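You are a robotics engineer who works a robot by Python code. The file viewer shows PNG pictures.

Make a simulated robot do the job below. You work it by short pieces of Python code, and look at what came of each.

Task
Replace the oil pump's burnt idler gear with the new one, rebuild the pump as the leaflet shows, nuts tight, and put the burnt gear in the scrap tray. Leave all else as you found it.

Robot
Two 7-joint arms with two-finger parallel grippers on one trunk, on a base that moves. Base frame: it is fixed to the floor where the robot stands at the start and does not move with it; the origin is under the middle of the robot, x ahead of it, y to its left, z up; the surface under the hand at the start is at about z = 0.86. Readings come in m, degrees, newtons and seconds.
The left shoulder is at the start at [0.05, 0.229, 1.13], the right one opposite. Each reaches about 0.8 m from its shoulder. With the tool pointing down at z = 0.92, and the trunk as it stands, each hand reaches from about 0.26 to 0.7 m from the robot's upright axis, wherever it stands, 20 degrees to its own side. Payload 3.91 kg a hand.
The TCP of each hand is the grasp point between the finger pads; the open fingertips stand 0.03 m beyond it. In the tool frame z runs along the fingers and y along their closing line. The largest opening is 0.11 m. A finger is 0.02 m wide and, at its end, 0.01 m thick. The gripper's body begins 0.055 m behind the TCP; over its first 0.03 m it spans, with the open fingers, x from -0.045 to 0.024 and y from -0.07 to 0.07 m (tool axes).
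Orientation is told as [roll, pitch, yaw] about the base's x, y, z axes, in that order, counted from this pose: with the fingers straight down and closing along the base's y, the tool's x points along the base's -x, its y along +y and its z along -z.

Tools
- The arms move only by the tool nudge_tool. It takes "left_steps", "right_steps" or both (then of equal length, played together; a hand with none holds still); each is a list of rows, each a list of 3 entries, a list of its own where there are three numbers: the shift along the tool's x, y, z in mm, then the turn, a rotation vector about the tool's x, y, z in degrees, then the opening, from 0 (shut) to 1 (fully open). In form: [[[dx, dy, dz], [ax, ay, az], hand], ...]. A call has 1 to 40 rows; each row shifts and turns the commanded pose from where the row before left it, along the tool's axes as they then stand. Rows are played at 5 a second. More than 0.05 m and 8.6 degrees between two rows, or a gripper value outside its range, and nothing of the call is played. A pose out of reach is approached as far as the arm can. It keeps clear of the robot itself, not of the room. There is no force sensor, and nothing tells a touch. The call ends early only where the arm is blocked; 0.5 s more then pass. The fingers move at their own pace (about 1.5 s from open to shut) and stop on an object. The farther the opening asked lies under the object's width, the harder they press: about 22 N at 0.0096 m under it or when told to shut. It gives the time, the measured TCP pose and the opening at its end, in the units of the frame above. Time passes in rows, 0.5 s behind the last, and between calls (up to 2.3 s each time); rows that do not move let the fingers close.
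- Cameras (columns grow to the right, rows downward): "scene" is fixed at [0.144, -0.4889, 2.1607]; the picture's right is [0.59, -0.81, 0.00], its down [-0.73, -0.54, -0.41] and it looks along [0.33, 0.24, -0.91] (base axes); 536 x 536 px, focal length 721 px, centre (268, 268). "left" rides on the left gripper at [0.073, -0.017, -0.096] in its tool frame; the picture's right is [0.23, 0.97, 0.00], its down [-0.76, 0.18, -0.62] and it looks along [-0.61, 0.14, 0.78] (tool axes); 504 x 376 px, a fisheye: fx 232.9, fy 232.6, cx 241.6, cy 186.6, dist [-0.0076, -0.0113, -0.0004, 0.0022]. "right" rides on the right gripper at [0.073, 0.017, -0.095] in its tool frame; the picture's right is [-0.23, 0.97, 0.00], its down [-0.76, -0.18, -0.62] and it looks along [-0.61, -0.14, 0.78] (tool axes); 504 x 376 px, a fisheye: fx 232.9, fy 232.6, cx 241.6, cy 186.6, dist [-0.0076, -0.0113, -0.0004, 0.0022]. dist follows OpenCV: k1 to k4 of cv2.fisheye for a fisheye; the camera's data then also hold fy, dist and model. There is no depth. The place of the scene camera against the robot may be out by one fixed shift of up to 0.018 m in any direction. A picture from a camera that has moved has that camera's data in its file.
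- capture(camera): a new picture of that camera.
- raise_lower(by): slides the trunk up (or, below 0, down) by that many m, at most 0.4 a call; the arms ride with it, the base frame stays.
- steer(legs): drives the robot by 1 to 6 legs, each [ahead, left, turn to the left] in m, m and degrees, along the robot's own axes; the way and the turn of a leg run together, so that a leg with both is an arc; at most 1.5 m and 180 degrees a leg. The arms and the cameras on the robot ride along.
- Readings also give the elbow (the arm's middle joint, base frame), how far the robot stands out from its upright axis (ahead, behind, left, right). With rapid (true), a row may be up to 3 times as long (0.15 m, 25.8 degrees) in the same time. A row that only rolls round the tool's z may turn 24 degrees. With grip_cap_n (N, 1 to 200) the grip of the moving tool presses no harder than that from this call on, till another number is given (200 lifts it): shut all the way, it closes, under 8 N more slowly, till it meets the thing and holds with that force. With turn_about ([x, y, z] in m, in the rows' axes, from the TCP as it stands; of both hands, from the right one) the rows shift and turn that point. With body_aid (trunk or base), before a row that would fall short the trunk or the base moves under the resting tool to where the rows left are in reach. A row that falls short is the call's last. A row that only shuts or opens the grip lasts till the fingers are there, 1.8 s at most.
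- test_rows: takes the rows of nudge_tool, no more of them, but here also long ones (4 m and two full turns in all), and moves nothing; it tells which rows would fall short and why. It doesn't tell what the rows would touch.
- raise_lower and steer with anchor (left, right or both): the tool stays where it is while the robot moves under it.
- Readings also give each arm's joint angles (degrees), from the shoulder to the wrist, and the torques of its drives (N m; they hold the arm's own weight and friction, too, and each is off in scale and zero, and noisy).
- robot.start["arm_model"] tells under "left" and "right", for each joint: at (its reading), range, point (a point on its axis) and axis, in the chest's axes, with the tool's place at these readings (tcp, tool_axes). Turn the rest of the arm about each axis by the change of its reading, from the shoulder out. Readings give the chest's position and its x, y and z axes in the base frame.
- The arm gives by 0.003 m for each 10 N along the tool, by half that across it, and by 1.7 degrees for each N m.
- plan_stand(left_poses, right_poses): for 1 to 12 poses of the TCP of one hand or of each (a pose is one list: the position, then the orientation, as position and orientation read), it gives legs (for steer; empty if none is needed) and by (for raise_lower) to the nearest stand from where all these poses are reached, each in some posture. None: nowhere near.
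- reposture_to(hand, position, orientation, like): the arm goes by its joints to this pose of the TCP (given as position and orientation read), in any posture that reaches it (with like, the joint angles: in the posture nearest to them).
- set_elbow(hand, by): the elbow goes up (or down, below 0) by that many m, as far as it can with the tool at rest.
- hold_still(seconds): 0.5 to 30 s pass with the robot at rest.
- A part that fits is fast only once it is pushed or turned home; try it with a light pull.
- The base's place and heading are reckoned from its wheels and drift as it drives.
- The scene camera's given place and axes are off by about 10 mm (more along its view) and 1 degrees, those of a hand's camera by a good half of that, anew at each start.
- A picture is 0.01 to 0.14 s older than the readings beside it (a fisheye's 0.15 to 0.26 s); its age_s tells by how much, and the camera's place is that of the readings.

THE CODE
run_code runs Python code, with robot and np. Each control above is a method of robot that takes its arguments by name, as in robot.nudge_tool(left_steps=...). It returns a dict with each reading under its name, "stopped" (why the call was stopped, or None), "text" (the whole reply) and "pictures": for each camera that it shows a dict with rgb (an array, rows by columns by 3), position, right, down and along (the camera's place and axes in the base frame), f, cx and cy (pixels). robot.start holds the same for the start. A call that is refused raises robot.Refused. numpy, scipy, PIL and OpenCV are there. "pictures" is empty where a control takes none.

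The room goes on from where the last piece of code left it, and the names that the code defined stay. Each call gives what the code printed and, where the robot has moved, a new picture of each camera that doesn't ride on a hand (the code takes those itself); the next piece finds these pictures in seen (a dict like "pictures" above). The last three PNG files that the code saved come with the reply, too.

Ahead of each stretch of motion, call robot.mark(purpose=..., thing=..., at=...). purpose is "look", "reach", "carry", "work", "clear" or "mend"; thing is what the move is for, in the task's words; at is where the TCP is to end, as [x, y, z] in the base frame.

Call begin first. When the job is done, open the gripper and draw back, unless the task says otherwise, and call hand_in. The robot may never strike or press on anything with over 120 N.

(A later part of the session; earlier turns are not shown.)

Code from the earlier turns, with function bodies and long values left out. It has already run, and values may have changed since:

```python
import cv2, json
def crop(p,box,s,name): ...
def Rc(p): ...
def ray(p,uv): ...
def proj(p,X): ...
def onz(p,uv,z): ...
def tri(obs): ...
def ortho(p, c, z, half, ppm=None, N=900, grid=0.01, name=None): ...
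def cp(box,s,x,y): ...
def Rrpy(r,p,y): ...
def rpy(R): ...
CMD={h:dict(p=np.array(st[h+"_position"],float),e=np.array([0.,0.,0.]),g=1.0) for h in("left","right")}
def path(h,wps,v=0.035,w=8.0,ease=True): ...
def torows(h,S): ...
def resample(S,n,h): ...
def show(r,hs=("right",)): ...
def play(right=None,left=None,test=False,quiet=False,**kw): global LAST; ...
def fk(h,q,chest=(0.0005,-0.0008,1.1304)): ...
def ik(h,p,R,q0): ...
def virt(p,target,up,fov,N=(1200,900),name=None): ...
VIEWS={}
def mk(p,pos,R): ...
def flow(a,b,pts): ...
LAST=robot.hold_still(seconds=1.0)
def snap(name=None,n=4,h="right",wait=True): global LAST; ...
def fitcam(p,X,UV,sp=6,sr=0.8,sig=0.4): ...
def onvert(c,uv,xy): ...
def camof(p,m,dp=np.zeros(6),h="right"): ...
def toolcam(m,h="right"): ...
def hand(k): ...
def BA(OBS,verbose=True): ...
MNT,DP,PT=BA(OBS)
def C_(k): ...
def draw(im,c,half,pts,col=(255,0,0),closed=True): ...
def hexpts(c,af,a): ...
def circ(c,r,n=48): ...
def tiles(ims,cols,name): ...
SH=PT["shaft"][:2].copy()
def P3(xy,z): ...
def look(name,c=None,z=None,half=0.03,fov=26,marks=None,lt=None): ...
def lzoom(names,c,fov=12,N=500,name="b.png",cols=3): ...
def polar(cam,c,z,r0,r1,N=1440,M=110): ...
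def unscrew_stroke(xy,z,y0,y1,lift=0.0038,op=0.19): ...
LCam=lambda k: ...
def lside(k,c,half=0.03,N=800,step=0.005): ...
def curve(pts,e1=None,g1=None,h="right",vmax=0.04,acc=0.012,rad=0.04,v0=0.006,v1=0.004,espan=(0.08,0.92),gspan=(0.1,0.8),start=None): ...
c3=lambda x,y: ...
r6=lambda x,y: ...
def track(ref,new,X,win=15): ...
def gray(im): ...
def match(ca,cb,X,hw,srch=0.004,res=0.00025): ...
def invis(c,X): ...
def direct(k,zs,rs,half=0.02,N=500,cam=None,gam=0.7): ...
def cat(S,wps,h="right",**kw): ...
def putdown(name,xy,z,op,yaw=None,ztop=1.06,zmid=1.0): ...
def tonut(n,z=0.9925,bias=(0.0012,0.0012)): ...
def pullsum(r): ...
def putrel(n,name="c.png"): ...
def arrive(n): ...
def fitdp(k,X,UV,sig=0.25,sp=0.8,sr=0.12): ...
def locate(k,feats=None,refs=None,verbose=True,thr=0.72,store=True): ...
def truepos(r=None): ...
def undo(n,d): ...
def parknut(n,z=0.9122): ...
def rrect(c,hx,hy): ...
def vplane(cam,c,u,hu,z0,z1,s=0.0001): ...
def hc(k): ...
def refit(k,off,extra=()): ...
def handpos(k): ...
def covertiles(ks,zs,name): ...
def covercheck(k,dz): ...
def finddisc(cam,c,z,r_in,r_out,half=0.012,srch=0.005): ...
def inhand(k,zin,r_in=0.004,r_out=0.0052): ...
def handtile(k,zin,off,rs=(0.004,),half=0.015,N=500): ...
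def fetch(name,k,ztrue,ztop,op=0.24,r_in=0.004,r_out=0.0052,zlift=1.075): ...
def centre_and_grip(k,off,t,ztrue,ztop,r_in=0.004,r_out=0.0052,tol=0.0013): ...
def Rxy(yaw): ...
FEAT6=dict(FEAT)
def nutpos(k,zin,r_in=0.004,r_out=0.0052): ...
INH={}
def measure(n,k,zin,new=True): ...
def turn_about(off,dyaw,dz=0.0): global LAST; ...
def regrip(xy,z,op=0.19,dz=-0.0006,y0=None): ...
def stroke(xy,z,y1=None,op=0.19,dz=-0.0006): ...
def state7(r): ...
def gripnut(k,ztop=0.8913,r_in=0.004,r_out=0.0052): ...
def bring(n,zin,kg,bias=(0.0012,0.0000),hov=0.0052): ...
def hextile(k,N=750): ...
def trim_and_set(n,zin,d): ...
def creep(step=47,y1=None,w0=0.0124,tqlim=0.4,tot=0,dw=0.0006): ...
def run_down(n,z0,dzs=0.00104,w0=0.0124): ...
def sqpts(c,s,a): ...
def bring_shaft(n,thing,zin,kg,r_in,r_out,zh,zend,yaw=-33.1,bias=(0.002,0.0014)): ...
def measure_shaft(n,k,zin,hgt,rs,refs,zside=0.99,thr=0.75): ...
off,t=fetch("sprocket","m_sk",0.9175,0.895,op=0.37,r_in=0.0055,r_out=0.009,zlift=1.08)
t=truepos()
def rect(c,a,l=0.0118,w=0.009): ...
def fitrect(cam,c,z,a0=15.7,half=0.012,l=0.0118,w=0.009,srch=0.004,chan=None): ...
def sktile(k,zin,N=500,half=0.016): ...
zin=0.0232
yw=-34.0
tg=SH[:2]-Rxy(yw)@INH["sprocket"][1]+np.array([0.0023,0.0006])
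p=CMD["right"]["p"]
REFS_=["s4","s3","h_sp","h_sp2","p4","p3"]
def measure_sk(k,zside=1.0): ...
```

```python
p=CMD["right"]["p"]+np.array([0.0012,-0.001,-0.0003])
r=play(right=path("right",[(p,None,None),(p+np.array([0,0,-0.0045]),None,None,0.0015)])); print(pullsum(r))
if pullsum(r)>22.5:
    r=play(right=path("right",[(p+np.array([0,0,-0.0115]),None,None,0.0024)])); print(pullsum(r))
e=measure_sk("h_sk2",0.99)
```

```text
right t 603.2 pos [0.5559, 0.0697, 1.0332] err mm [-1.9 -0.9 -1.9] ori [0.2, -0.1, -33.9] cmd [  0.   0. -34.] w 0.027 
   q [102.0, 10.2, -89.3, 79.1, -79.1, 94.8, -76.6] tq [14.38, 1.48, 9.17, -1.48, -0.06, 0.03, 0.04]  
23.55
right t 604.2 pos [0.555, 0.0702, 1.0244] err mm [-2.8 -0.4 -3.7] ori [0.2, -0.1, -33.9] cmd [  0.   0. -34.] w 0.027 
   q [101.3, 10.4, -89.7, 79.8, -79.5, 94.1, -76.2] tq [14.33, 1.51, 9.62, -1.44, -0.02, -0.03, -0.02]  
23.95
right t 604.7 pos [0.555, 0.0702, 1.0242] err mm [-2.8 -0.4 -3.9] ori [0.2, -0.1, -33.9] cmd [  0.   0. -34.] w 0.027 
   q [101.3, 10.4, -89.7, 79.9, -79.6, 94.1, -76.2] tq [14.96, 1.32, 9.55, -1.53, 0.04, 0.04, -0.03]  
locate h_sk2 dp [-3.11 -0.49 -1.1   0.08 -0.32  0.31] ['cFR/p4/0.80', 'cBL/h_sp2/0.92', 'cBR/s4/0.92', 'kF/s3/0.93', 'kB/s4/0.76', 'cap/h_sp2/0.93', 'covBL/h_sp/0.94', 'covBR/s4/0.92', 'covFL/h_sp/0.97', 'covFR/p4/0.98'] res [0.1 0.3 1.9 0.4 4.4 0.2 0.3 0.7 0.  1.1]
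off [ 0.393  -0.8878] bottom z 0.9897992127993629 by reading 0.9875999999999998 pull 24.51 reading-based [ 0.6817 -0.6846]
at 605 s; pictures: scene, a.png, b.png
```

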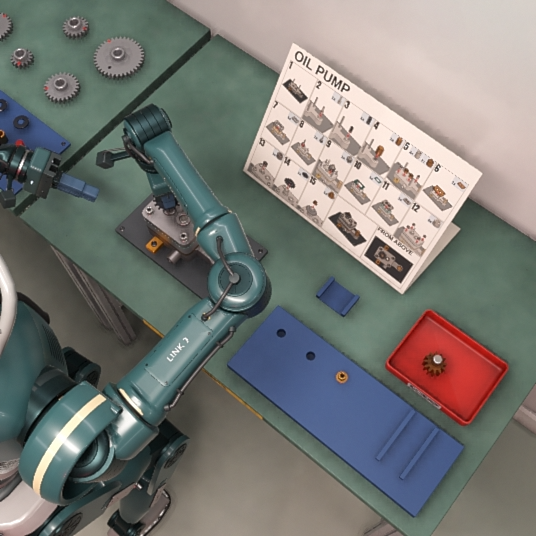

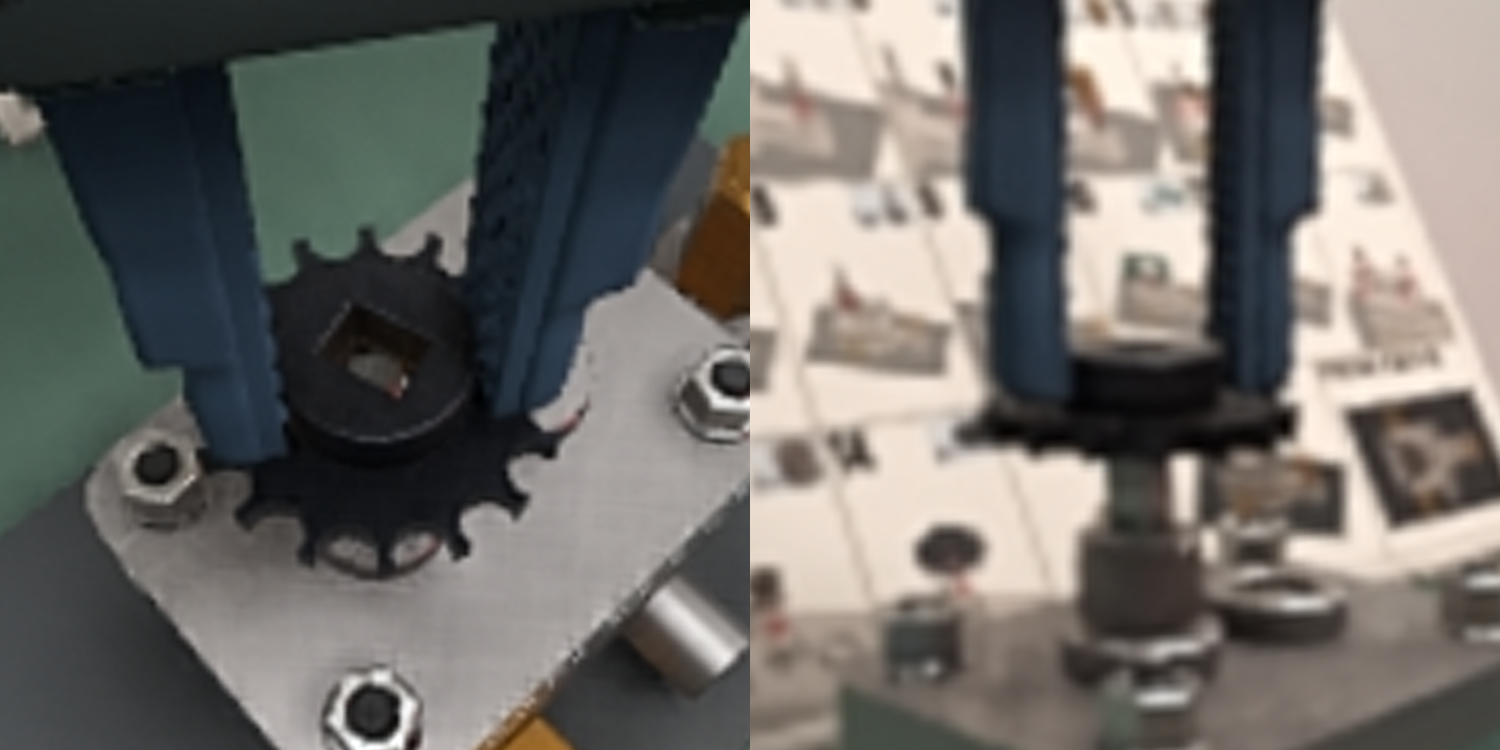

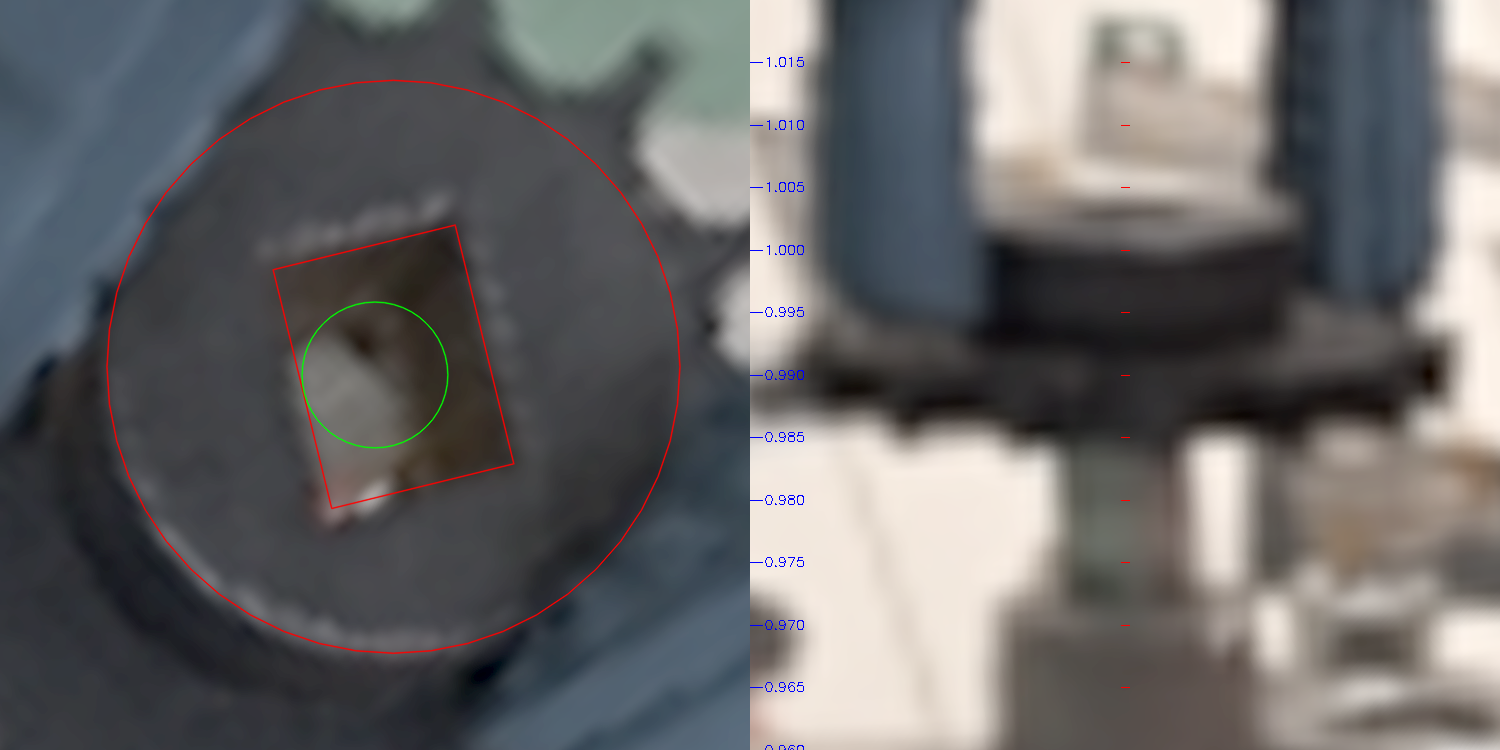

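```python
p=CMD["right"]["p"]+np.array([-0.00035,0.00075,-0.0003])
r=play(right=path("right",[(p,None,None),(p+np.array([0,0,-0.0052]),None,None,0.0013)])); print(pullsum(r))
e=measure_sk("h_sk3",0.99)
```

```text
right t 606.2 pos [0.5548, 0.0697, 1.0212] err mm [-2.7 -1.6 -1.4] ori [0.2, -0.1, -33.9] cmd [  0.   0. -34.] w 0.027 
   q [100.9, 10.4, -89.9, 80.1, -79.9, 93.7, -76.0] tq [14.6, 1.44, 9.57, -1.72, -0.01, 0.06, 0.05]  
24.17
right t 606.7 pos [0.5548, 0.0697, 1.0211] err mm [-2.7 -1.6 -1.5] ori [0.2, 0.0, -33.9] cmd [  0.   0. -34.] w 0.027 
   q [100.9, 10.4, -89.9, 80.1, -79.9, 93.7, -76.0] tq [14.89, 0.92, 9.58, -1.87, -0.03, 0.1, -0.03]  
locate h_sk3 dp [-3.09 -0.59 -0.32  0.12 -0.24  0.35] ['cFR/p4/0.79', 'cBL/h_sp/0.85', 'cBR/s4/0.91', 'kF/h_sp2/0.92', 'cap/s3/0.97', 'covBL/h_sp2/0.97', 'covBR/s4/0.90', 'covFL/s3/0.95', 'covFR/h_sp2/0.99'] res [0.2 0.2 3.2 0.1 0.4 0.4 3.7 0.2 0.2]
off [ 0.0608 -0.2407] bottom z 0.9850799764900114 by reading 0.9844999999999998 pull 24.47 reading-based [ 0.4817 -1.1846]
at 607 s; pictures: scene, a.png, b.png
```

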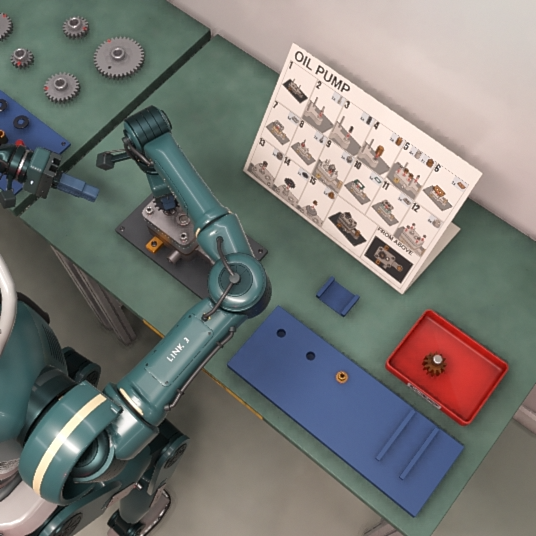

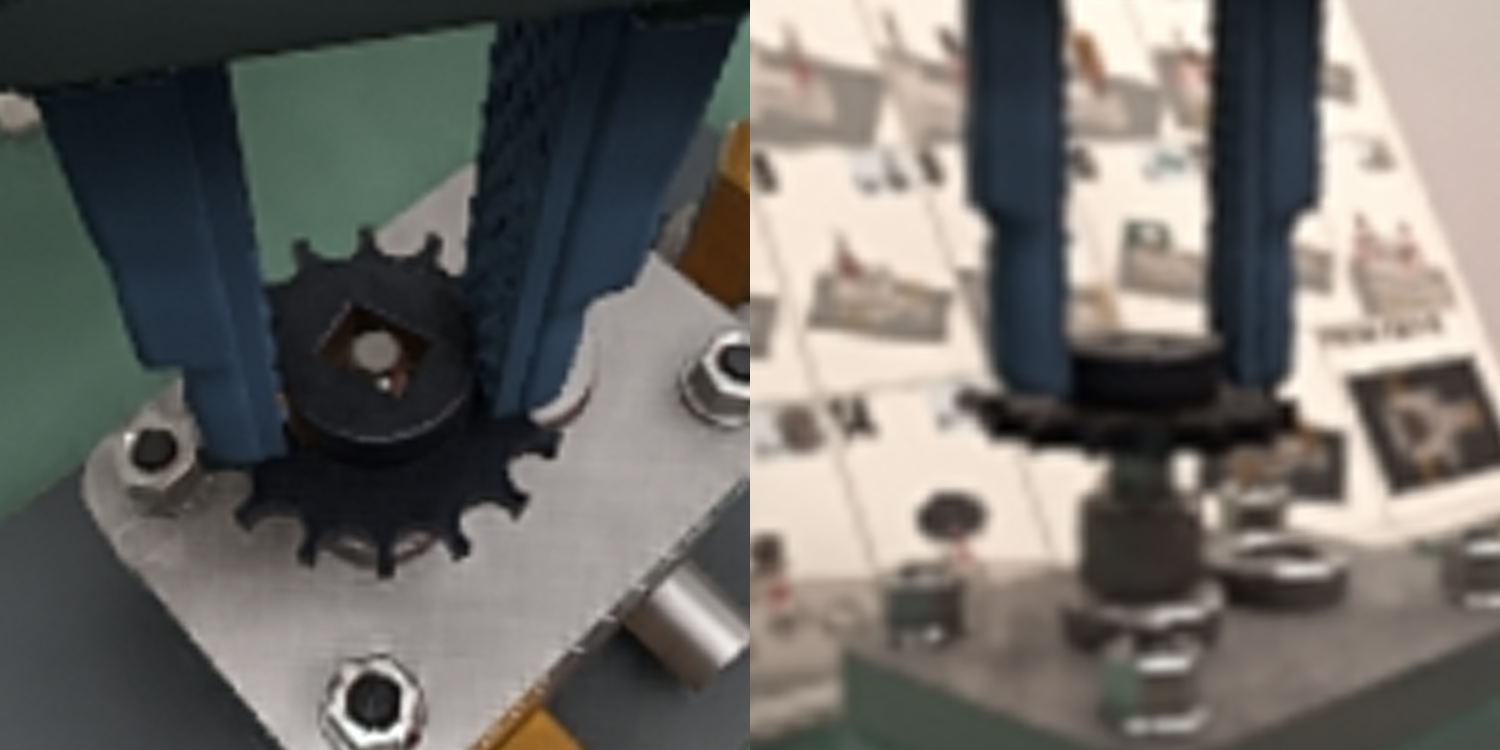

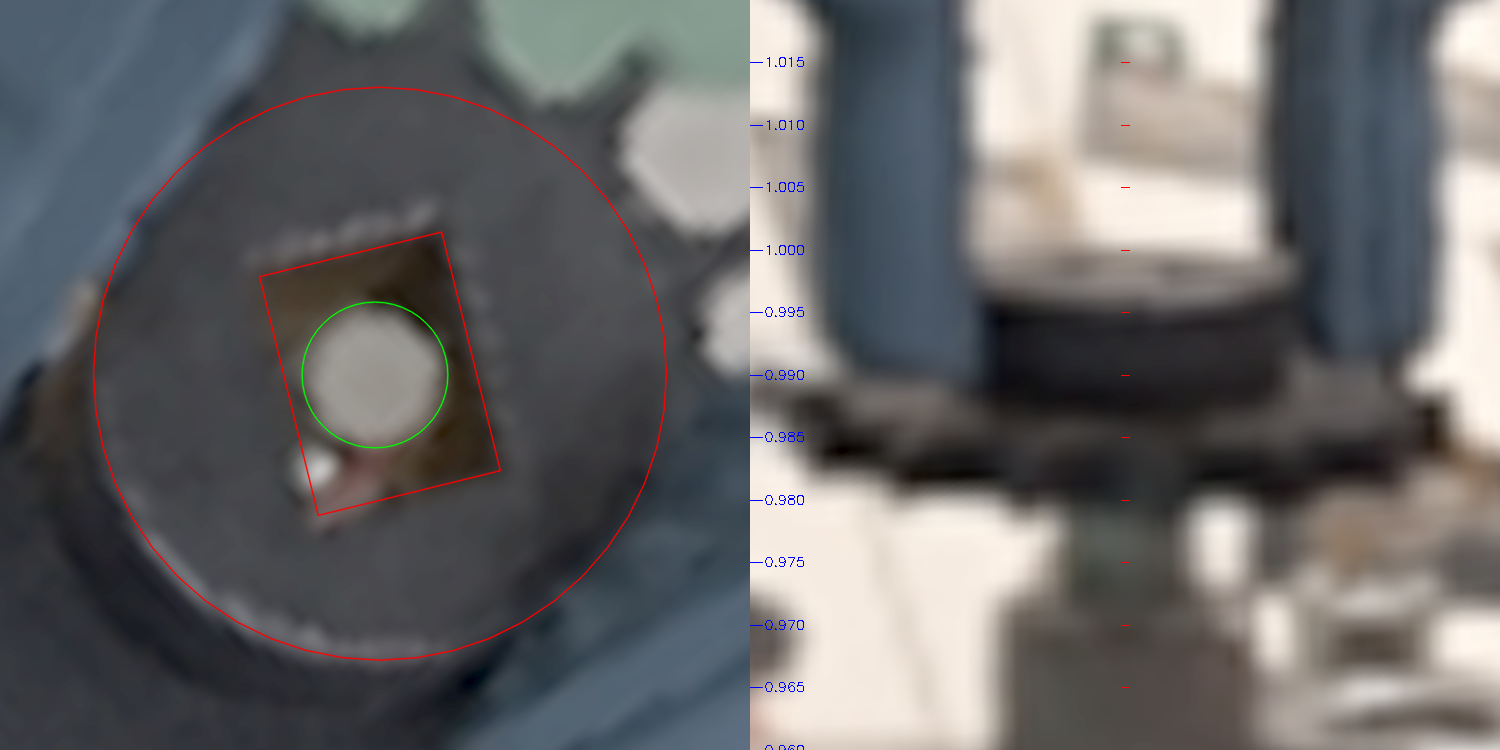

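```python
p=CMD["right"]["p"]
r=play(right=path("right",[(p+np.array([0,0.0001,-0.003]),None,None,0.0015)])); print(pullsum(r))
if pullsum(r)>22.3:
    r=play(right=curve([p+np.array([0,0.0001,-0.0128])],v0=0.002,v1=0.001,vmax=0.0025)); print(pullsum(r))
e=measure_sk("h_sk4",0.98)
tiles([lside("s3",P3(SH,0.98),0.03,750),lside("h_sk4",P3(SH,0.98),0.03,750)],2,"c.png")
```

```text
right t 607.5 pos [0.5552, 0.0701, 1.0182] err mm [-2.3 -1.3 -1.4] ori [0.3, 0.1, -34.0] cmd [  0.   0. -34.] w 0.027 
   q [100.6, 10.4, -90.0, 80.0, -80.0, 93.5, -76.2] tq [14.61, 1.18, 8.8, -2.6, -0.29, 0.21, -0.06]  
23.41
right t 608.5 pos [0.5543, 0.0695, 1.0089] err mm [-3.2 -1.9 -0.9] ori [0.4, 0.0, -33.8] cmd [  0.   0. -34.] w 0.027 
   q [99.7, 10.9, -90.5, 81.0, -80.8, 92.4, -75.8] tq [14.03, 2.44, 7.27, -1.73, -0.29, 0.61, -0.01]  
21.299999999999997
right t 609.0 pos [0.5542, 0.0695, 1.0089] err mm [-3.3 -1.9 -0.9] ori [0.4, 0.0, -33.8] cmd [  0.   0. -34.] w 0.027 
   q [99.7, 10.9, -90.5, 81.0, -80.8, 92.4, -75.7] tq [14.03, 2.38, 7.54, -1.7, -0.29, 0.71, -0.03]  
locate h_sk4 dp [-3.22 -0.94 -0.05  0.21 -0.28  0.36] ['cFR/p3/0.85', 'cBL/h_sp2/0.92', 'cBR/s3/0.93', 'kF/p3/0.94', 'kB/s3/0.86', 'cap/s3/0.97', 'bossI/s3/0.94', 'covBL/s3/0.93', 'covBR/s3/0.98', 'covFL/h_sp2/0.95', 'covFR/s4/0.99'] res [0.1 0.4 1.4 0.4 0.4 0.2 0.  0.4 0.9 0.6 0.5]
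off [-0.0698 -0.4919] bottom z 0.9725508829166517 by reading 0.9722999999999998 pull 21.57 reading-based [-0.1183 -1.3846]
at 609 s; pictures: scene, a.png, b.png, c.png
```

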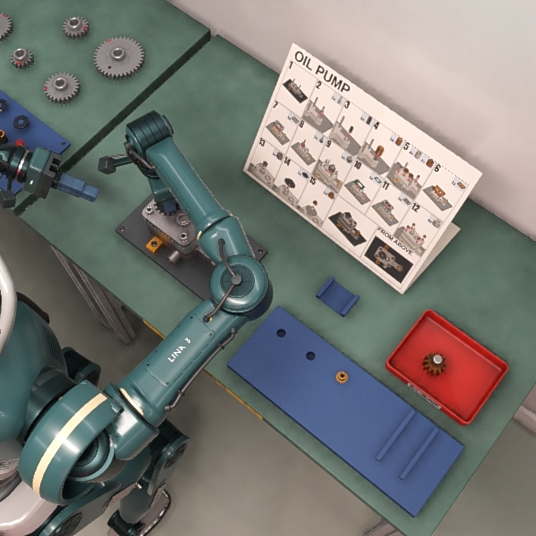

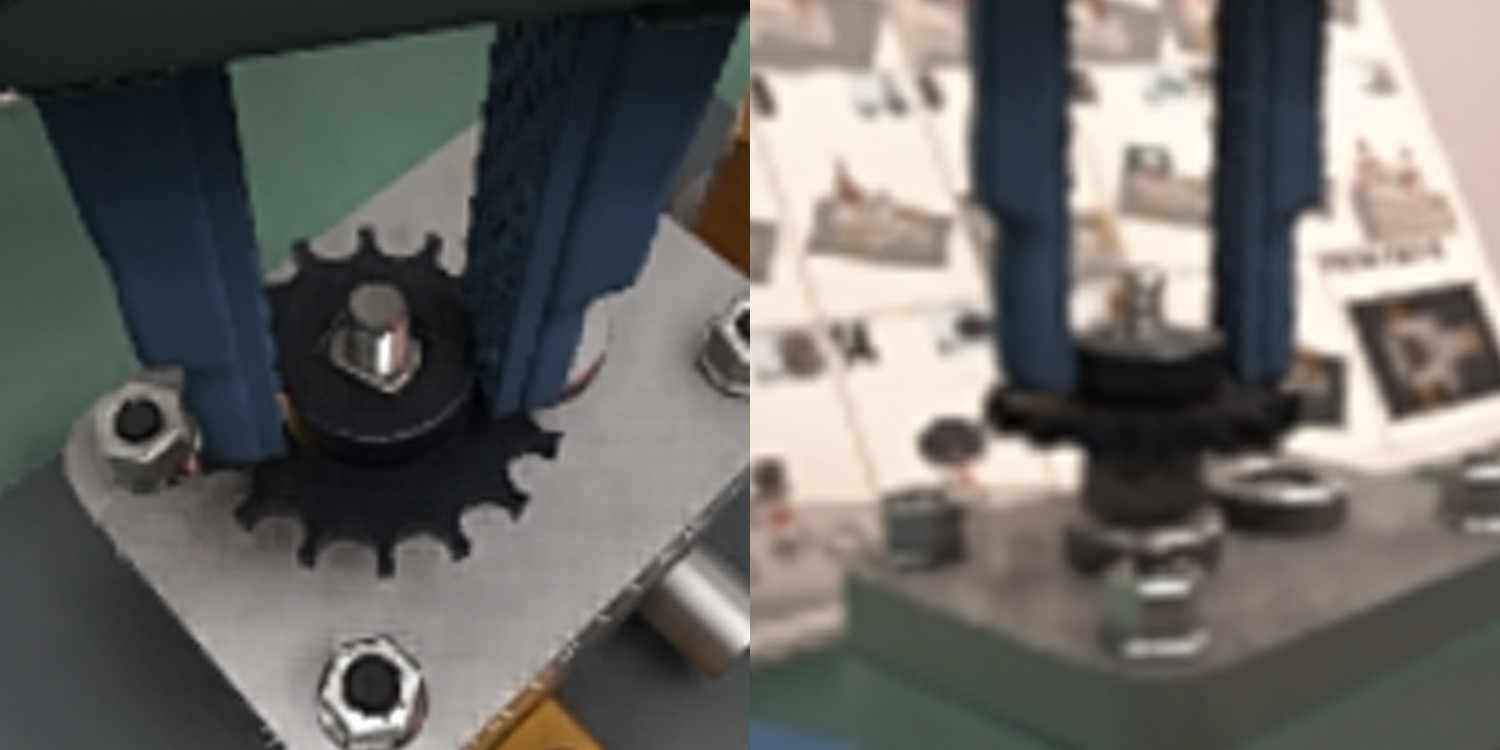

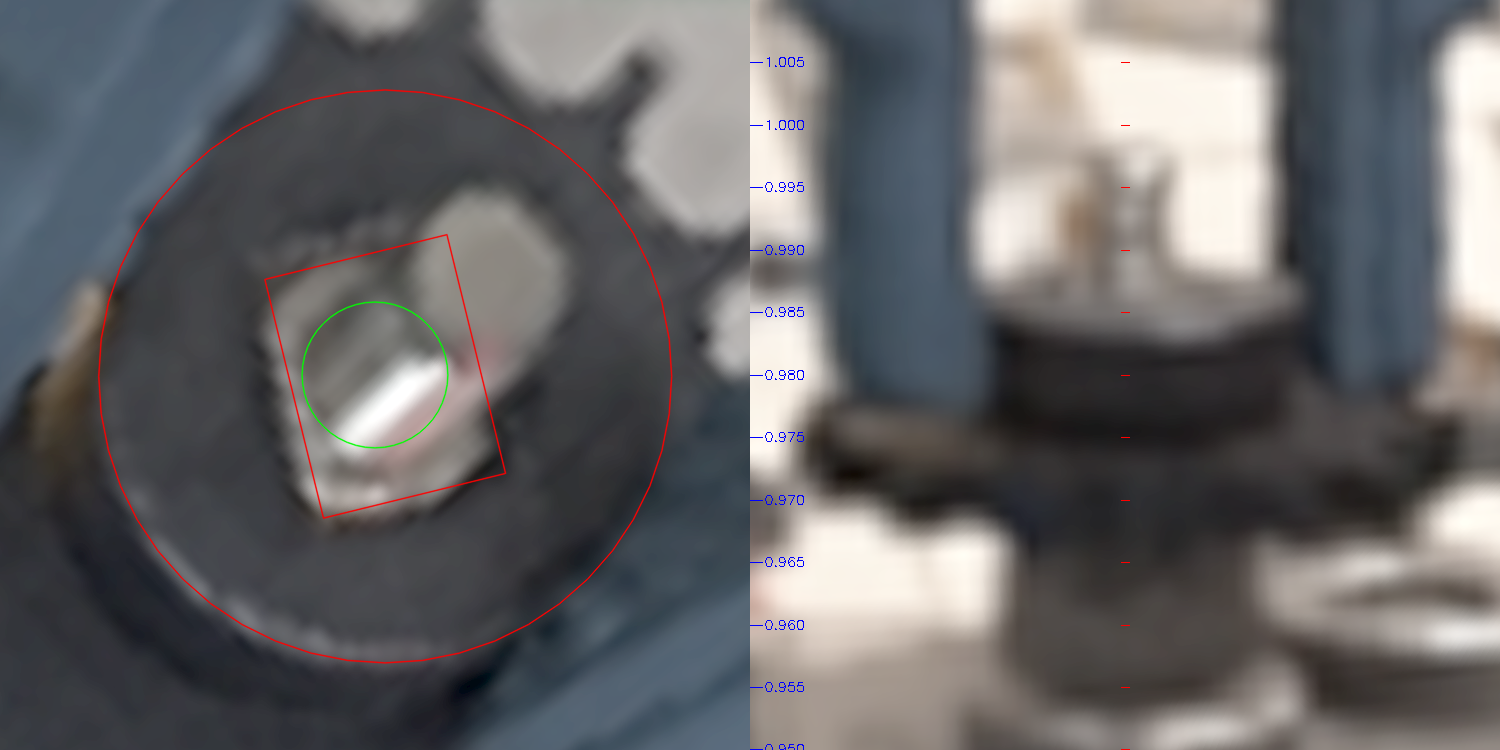

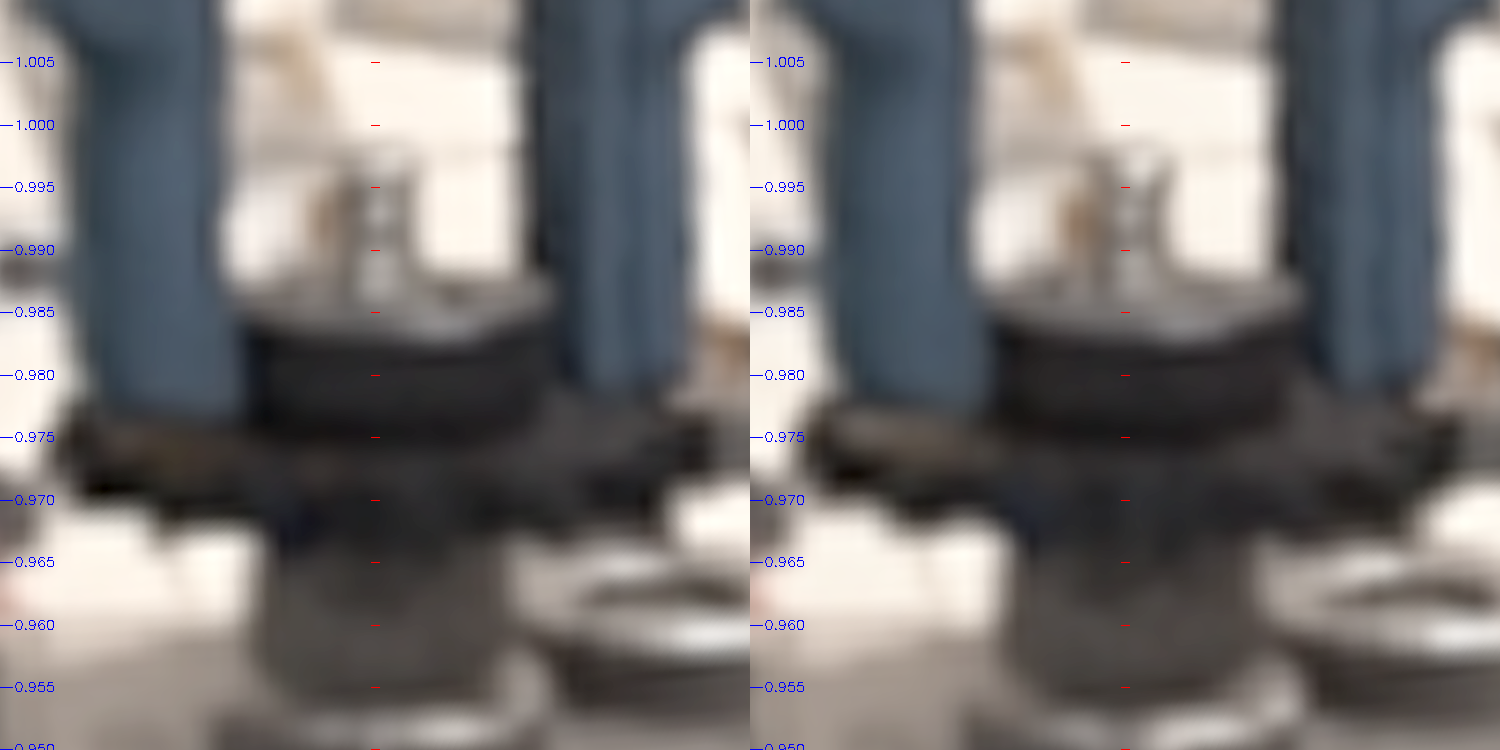

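```python
for k in ['g1','g2','g3','g4','g5','g6','g7','gs1470','g8']:
    v=VIEWS[k]; print(k,v["cmd_p"],v["cmd_e"],v["g"],v["q"],"L"+k in VIEWS,k in DP)
robot.mark(purpose="clear",thing="sprocket",at=list(P3(SH,1.05)))
play(right=path("right",[(None,None,0.33)]),quiet=True)
off,t=fetch("brass","m_br",0.9155,0.893,op=0.27,r_in=0.004,r_out=0.0056,zlift=1.085)
print("tool",Rxy(-33.1).T@off*1000)
tiles([handtile("m_br",t[2]-0.893,off,half=0.018,N=750),virt(hc("m_br"),CMD["right"]["p"]+np.array([0,0,-0.03]),(0,0,1),45,(750,750))],2,"a.png")
```

```text
g1 [0.5547 0.0706 1.02  ] [   0.     0.  -243.1] 0.0241 [ 112.3    8.6 -106.2   80.2  -66.    82.   129.7] True True
g2 [0.5547 0.0706 1.0203] [   0.     0.  -163.1] 0.0126 [106.6   9.8 -98.2  79.9 -72.8  88.   51.7] True True
g3 [0.5547 0.0706 1.0213] [ 0.   0.  26.9] 0.0126 [  98.6   10.2  -87.5   80.2  -82.6   95.4 -136.5] True True
g4 [0.5547 0.0706 1.0225] [ 0.   0.  26.9] 0.0126 [  99.1   10.4  -87.2   80.4  -82.1   95.8 -136.3] True False
g5 [0.5547 0.0706 1.0258] [ 0.   0.  26.9] 0.0126 [  99.2   10.3  -87.2   80.2  -81.9   95.9 -136.3] True True
g6 [0.5547 0.0706 1.0266] [ 0.   0.  26.9] 0.0126 [  99.    10.1  -86.7   79.7  -81.9   96.5 -136.5] True False
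g7 [0.5547 0.0706 1.0274] [ 0.   0.  26.9] 0.0126 [  98.7    9.9  -85.8   79.5  -82.6   97.2 -136.6] True True
gs1470 [0.5547 0.0706 1.0296] [ 0.   0.  26.9] 0.0126 [  98.9   10.2  -85.9   79.8  -82.3   97.  -136.6] False False
g8 [0.5547 0.0706 1.0296] [ 0.   0.  26.9] 0.0126 [  98.8   10.2  -85.9   79.8  -82.3   97.  -136.5] True True
right t 614.0 pos [0.4947, -0.3761, 0.9165] err mm [-0.3 -1.1 -2. ] ori [-0.1, -0.1, -32.9] cmd [  0.    0.  -33.1] w 0.0298 
   q [87.7, 79.2, -91.8, 101.0, -91.3, 86.0, -125.2] tq [8.65, 1.2, 9.68, -0.42, 0.06, 0.08, 0.0]  
true z 0.9171 off [0.15 2.35] 3.51642
tool [1.1577 2.0506]
at 614 s; pictures: scene, a.png
```

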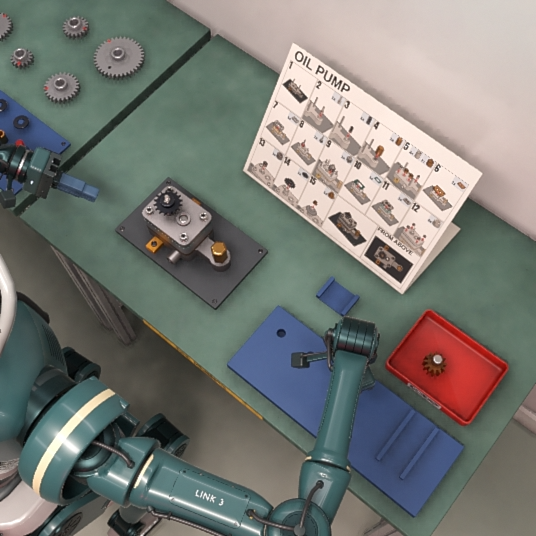

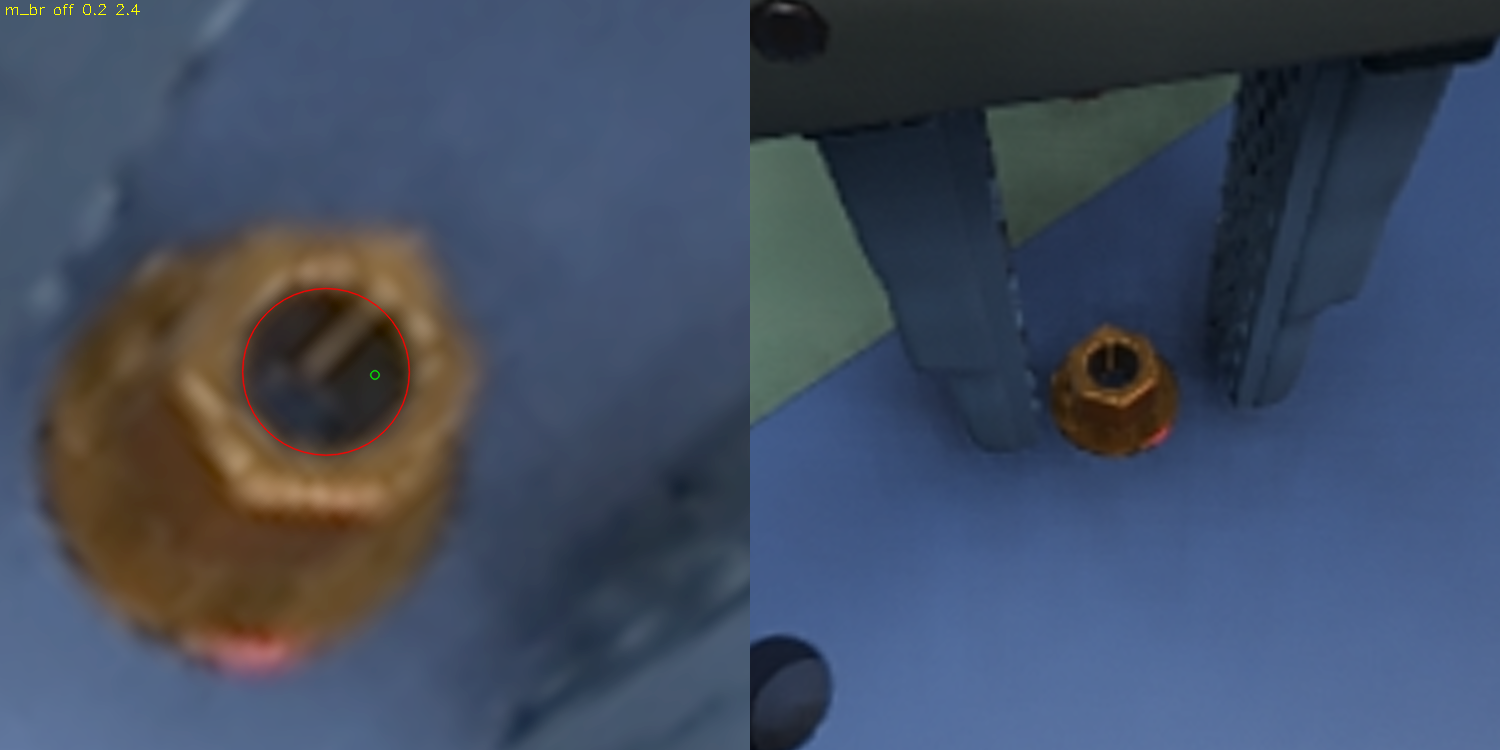

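```python
p=CMD["right"]["p"]+np.array([0.0001,0.0019,-0.001])
play(right=path("right",[(p,None,0.22,0.003)]),quiet=True)
zin=gripnut("m_br",0.893,0.004,0.0056); w=LAST["right_gripper_width"]; print(w)
REFB=["g8","g7","g5","g3","h_sBL2","h_sBR2","h_sFL3"]
if 0.012<w<0.013:
    zin=round((zin+0.916-0.893)/2,4)
    bring_shaft("brass","brass sprocket nut",zin,"m_brg",0.004,0.0056,0.9975+0.012+zin+0.0055,0.9975+zin,yaw=26.9,bias=(0.0022,0.001))
    e=measure_shaft("brass","h_br",zin,0.012,(0.004,),REFB,zside=1.0)
```

```text
right t 615.5 pos [0.4929, -0.3739, 0.9153] err mm [-2.2 -0.8 -2.2] ori [-0.1, -0.1, -32.9] cmd [  0.    0.  -33.1] w 0.0125 
   q [87.6, 79.0, -91.7, 101.3, -91.3, 86.0, -124.8] tq [8.16, 1.25, 9.32, -0.28, 0.03, 0.14, -0.02]  
gripped zin 0.02290000000000003 off [-0.85  0.55] 2.170479
0.0125
in hand [ 0.874  -0.0163]
right t 620.1 pos [0.5553, 0.0717, 1.0361] err mm [-2.3 -0.3 -1.9] ori [0.2, 0.0, 27.1] cmd [ 0.   0.  26.9] w 0.0125 
   q [100.6, 9.8, -87.1, 78.9, -80.4, 96.4, -137.1] tq [14.85, 0.81, 9.35, -1.55, 0.02, 0.11, 0.01]  
locate h_br dp [-3.67  0.25 -0.42  0.04  0.06  0.35] ['cFL/g8/0.87', 'cFR/g7/0.99', 'cBR/g8/0.86', 'kF/g5/0.92', 'cap/g8/0.98', 'bossI/g8/0.94', 'covBR/g7/0.91', 'covFL/g5/0.99', 'covFR/g7/0.98'] res [0.1 0.5 0.1 0.1 0.1 0.2 0.5 0.3 0.4]
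off [-1.4679  1.2471] bottom z 1.0025836407279836 by reading 1.0017 pull 24.2 reading-based [-0.1489  0.7679]
at 620 s; pictures: scene, a.png, b.png
```

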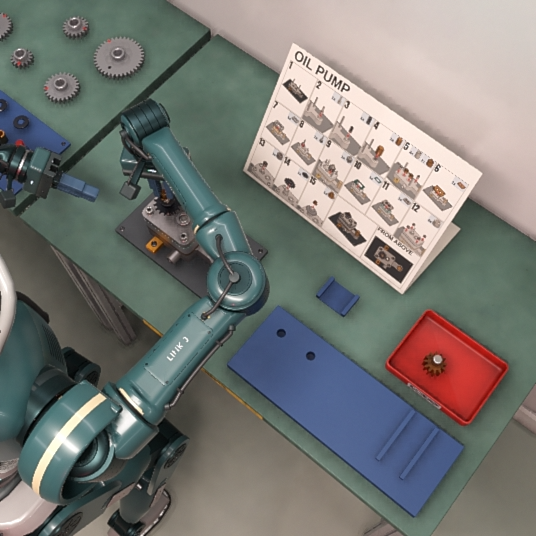

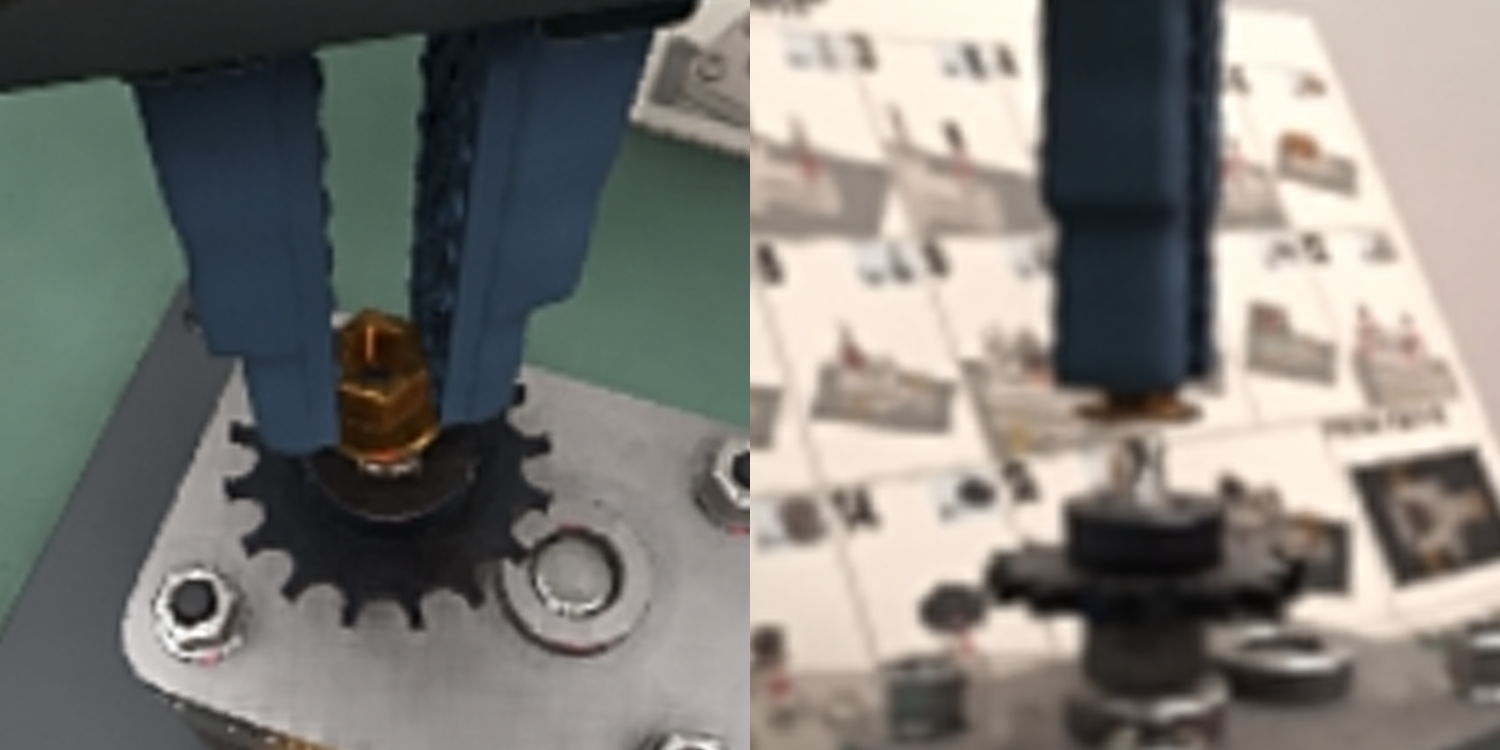

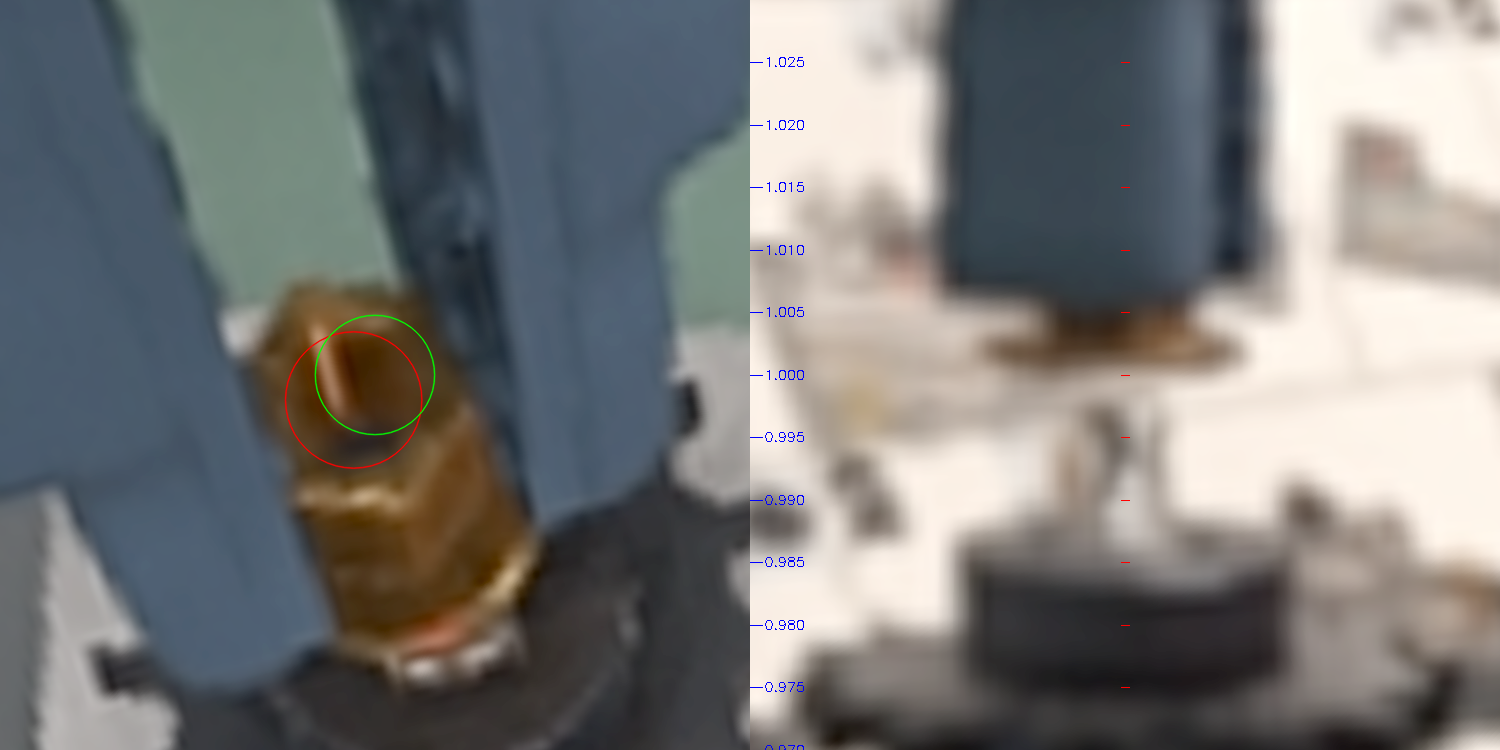

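```python
print({k:(np.round(v[0],4),v[1]) for k,v in FEAT6.items()})
for k in ("g3","g5","g7","g8","h_br","h_sk3","h_sp3"):
    v=VIEWS[k]; print(k,DP[k].round(2),((v["rd_p"]-v["cmd_p"])*1000).round(1),v["rd_e"])
ims=[lside(k,P3(SH,1.0),0.02,500) for k in ("g7","g8","h_br")]
for k in ("g7","g8","h_br"):
    cm=VIEWS[k]["cmd_p"]; im=ortho(hc(k),cm,cm[2]-0.023,0.018,N=500,grid=0); im=(255*(im/255.)**0.6).astype(np.uint8); draw(im,cm,0.018,circ(cm,0.004),(0,255,0)); ims.append(im)
tiles(ims,3,"a.png")
```

```text
{'cFL': (array([0.4908, 0.1542, 0.8731]), 0.016), 'cFR': (array([ 0.4774, -0.092 ,  0.8731]), 0.016), 'cBL': (array([0.6272, 0.147 , 0.873 ]), 0.016), 'cBR': (array([ 0.6146, -0.0996,  0.8731]), 0.016), 'kF': (array([0.498 , 0.0744, 0.8885]), 0.011), 'kB': (array([0.6116, 0.0682, 0.8887]), 0.011), 'cap': (array([ 0.5482, -0.0523,  0.9386]), 0.014), 'bossI': (array([0.5526, 0.0347, 0.9535]), 0.015), 'covBL': (array([0.5965, 0.1054, 0.9475]), 0.006), 'covBR': (array([ 0.5906, -0.0045,  0.9475]), 0.006), 'covFL': (array([0.5167, 0.1097, 0.9475]), 0.006), 'covFR': (array([ 0.5107, -0.0001,  0.9475]), 0.006)}
g3 [-0.44  0.74  0.03 -0.51 -0.11  0.26] [ 0.9  0.5 -1.1] [-0.3  0.  27.1]
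g5 [-1.48 -0.18 -1.67 -0.44 -0.02 -0.01] [-0.5  0.3 -2.8] [ 0.   0.  26.7]
g7 [-0.51  0.94 -1.03 -0.54  0.1   0.16] [ 0.6  0.5 -2.8] [-0.1  0.1 27.1]
g8 [-1.11 -0.19 -0.23 -0.17  0.01  0.19] [-0.4 -0.3 -1.2] [ 0.1  0.  27. ]
h_br [-3.67  0.25 -0.42  0.04  0.06  0.35] [-2.3 -0.3 -1.9] [ 0.2  0.  27.1]
h_sk3 [-3.09 -0.59 -0.32  0.12 -0.24  0.35] [-2.7 -1.6 -1.5] [  0.2   0.  -33.9]
h_sp3 [-3.09  0.22  0.15 -0.08 -0.12  0.43] [-2.3 -1.1 -0.9] [  0.1  -0.1 -32.9]
at 620 s; pictures: a.png
```

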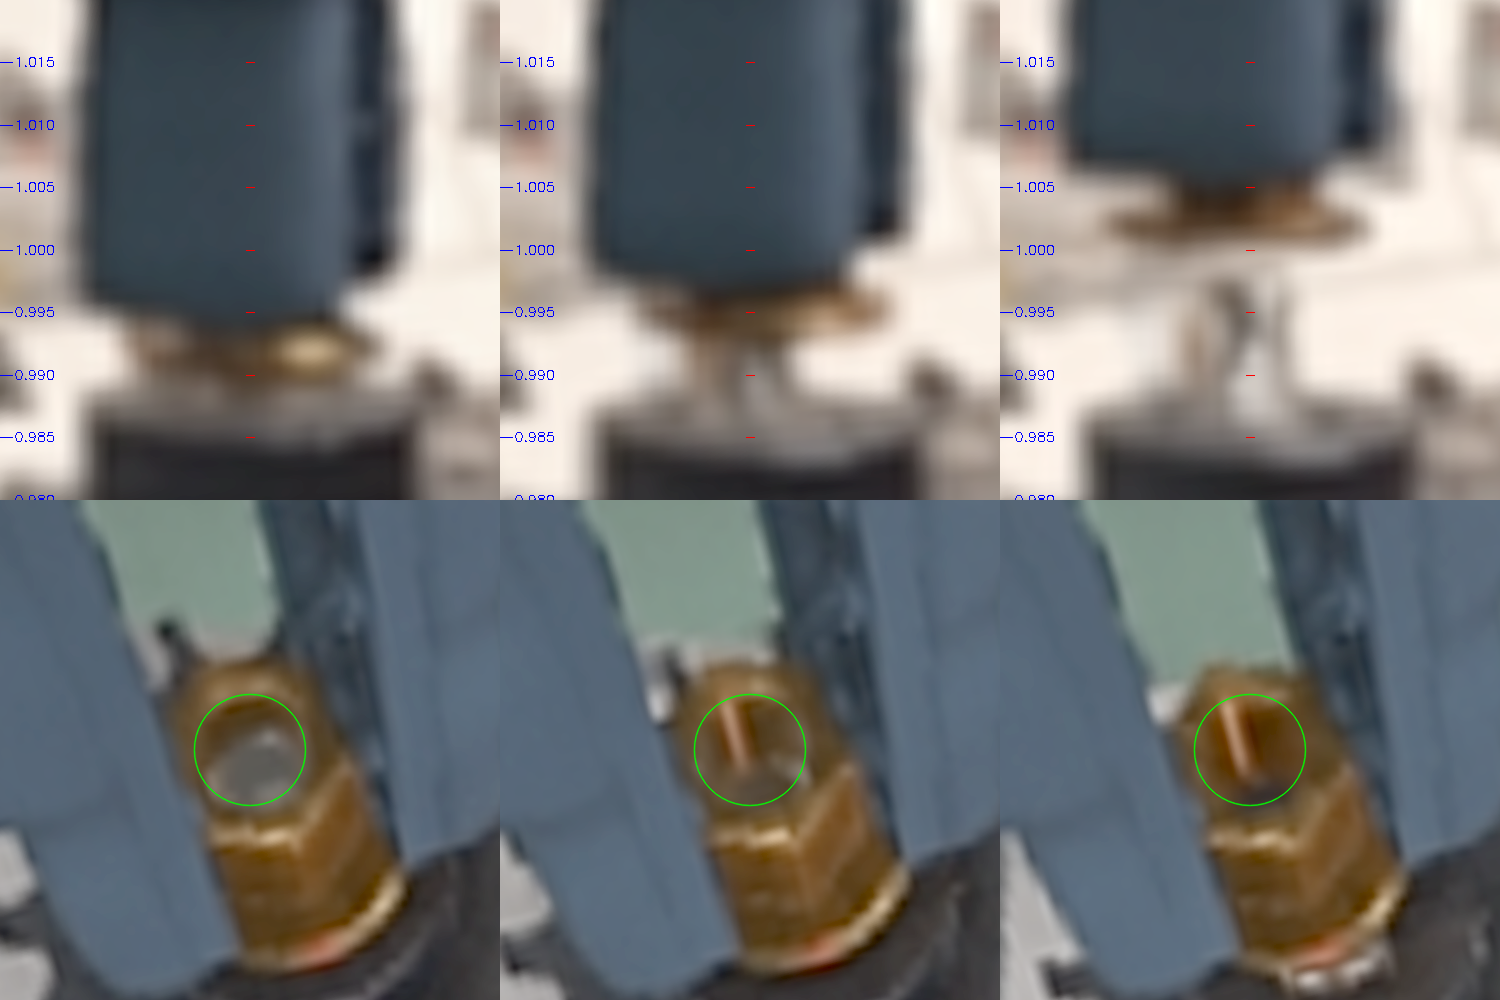

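```python
INH["brass"]=(zin,np.array([0.0002,0.0]))
p=CMD["right"]["p"]+np.array([-0.0001,-0.00115,-0.0016])
play(right=path("right",[(p,None,None,0.0015)]),quiet=True)
e=measure_shaft("brass","h_br2",zin,0.012,(0.004,),REFB,zside=1.0)
print("vs. coaxial",(handpos("h_br2")[:2]-np.array([0.5538,0.0709]))*1000)
```

```text
right t 621.4 pos [0.556, 0.0703, 1.0361] err mm [-1.5 -0.6 -0.3] ori [0.2, 0.0, 27.1] cmd [ 0.   0.  26.9] w 0.0125 
   q [100.4, 10.2, -87.2, 79.2, -80.5, 96.3, -137.3] tq [14.95, 0.23, 9.13, -1.51, 0.04, 0.1, -0.01]  
locate h_br2 dp [-2.89 -1.35  0.76  0.14  0.11  0.28] ['cFL/h_sFL3/0.81', 'cFR/g7/0.98', 'cBR/h_sBL2/0.82', 'kF/g3/0.89', 'cap/g8/0.97', 'bossI/g8/0.92', 'covBR/h_sFL3/0.90', 'covFL/g7/0.99', 'covFR/g8/0.98'] res [0.3 0.3 0.  0.3 0.4 0.3 4.2 0.2 0.2]
off [-0.1957 -1.1758] bottom z 1.0021555005678995 by reading 1.0017 pull 24.08 reading-based [ 1.1448 -0.3126]
vs. coaxial [ 0.8595 -1.3633]
at 621 s; pictures: scene, a.png, b.png
```

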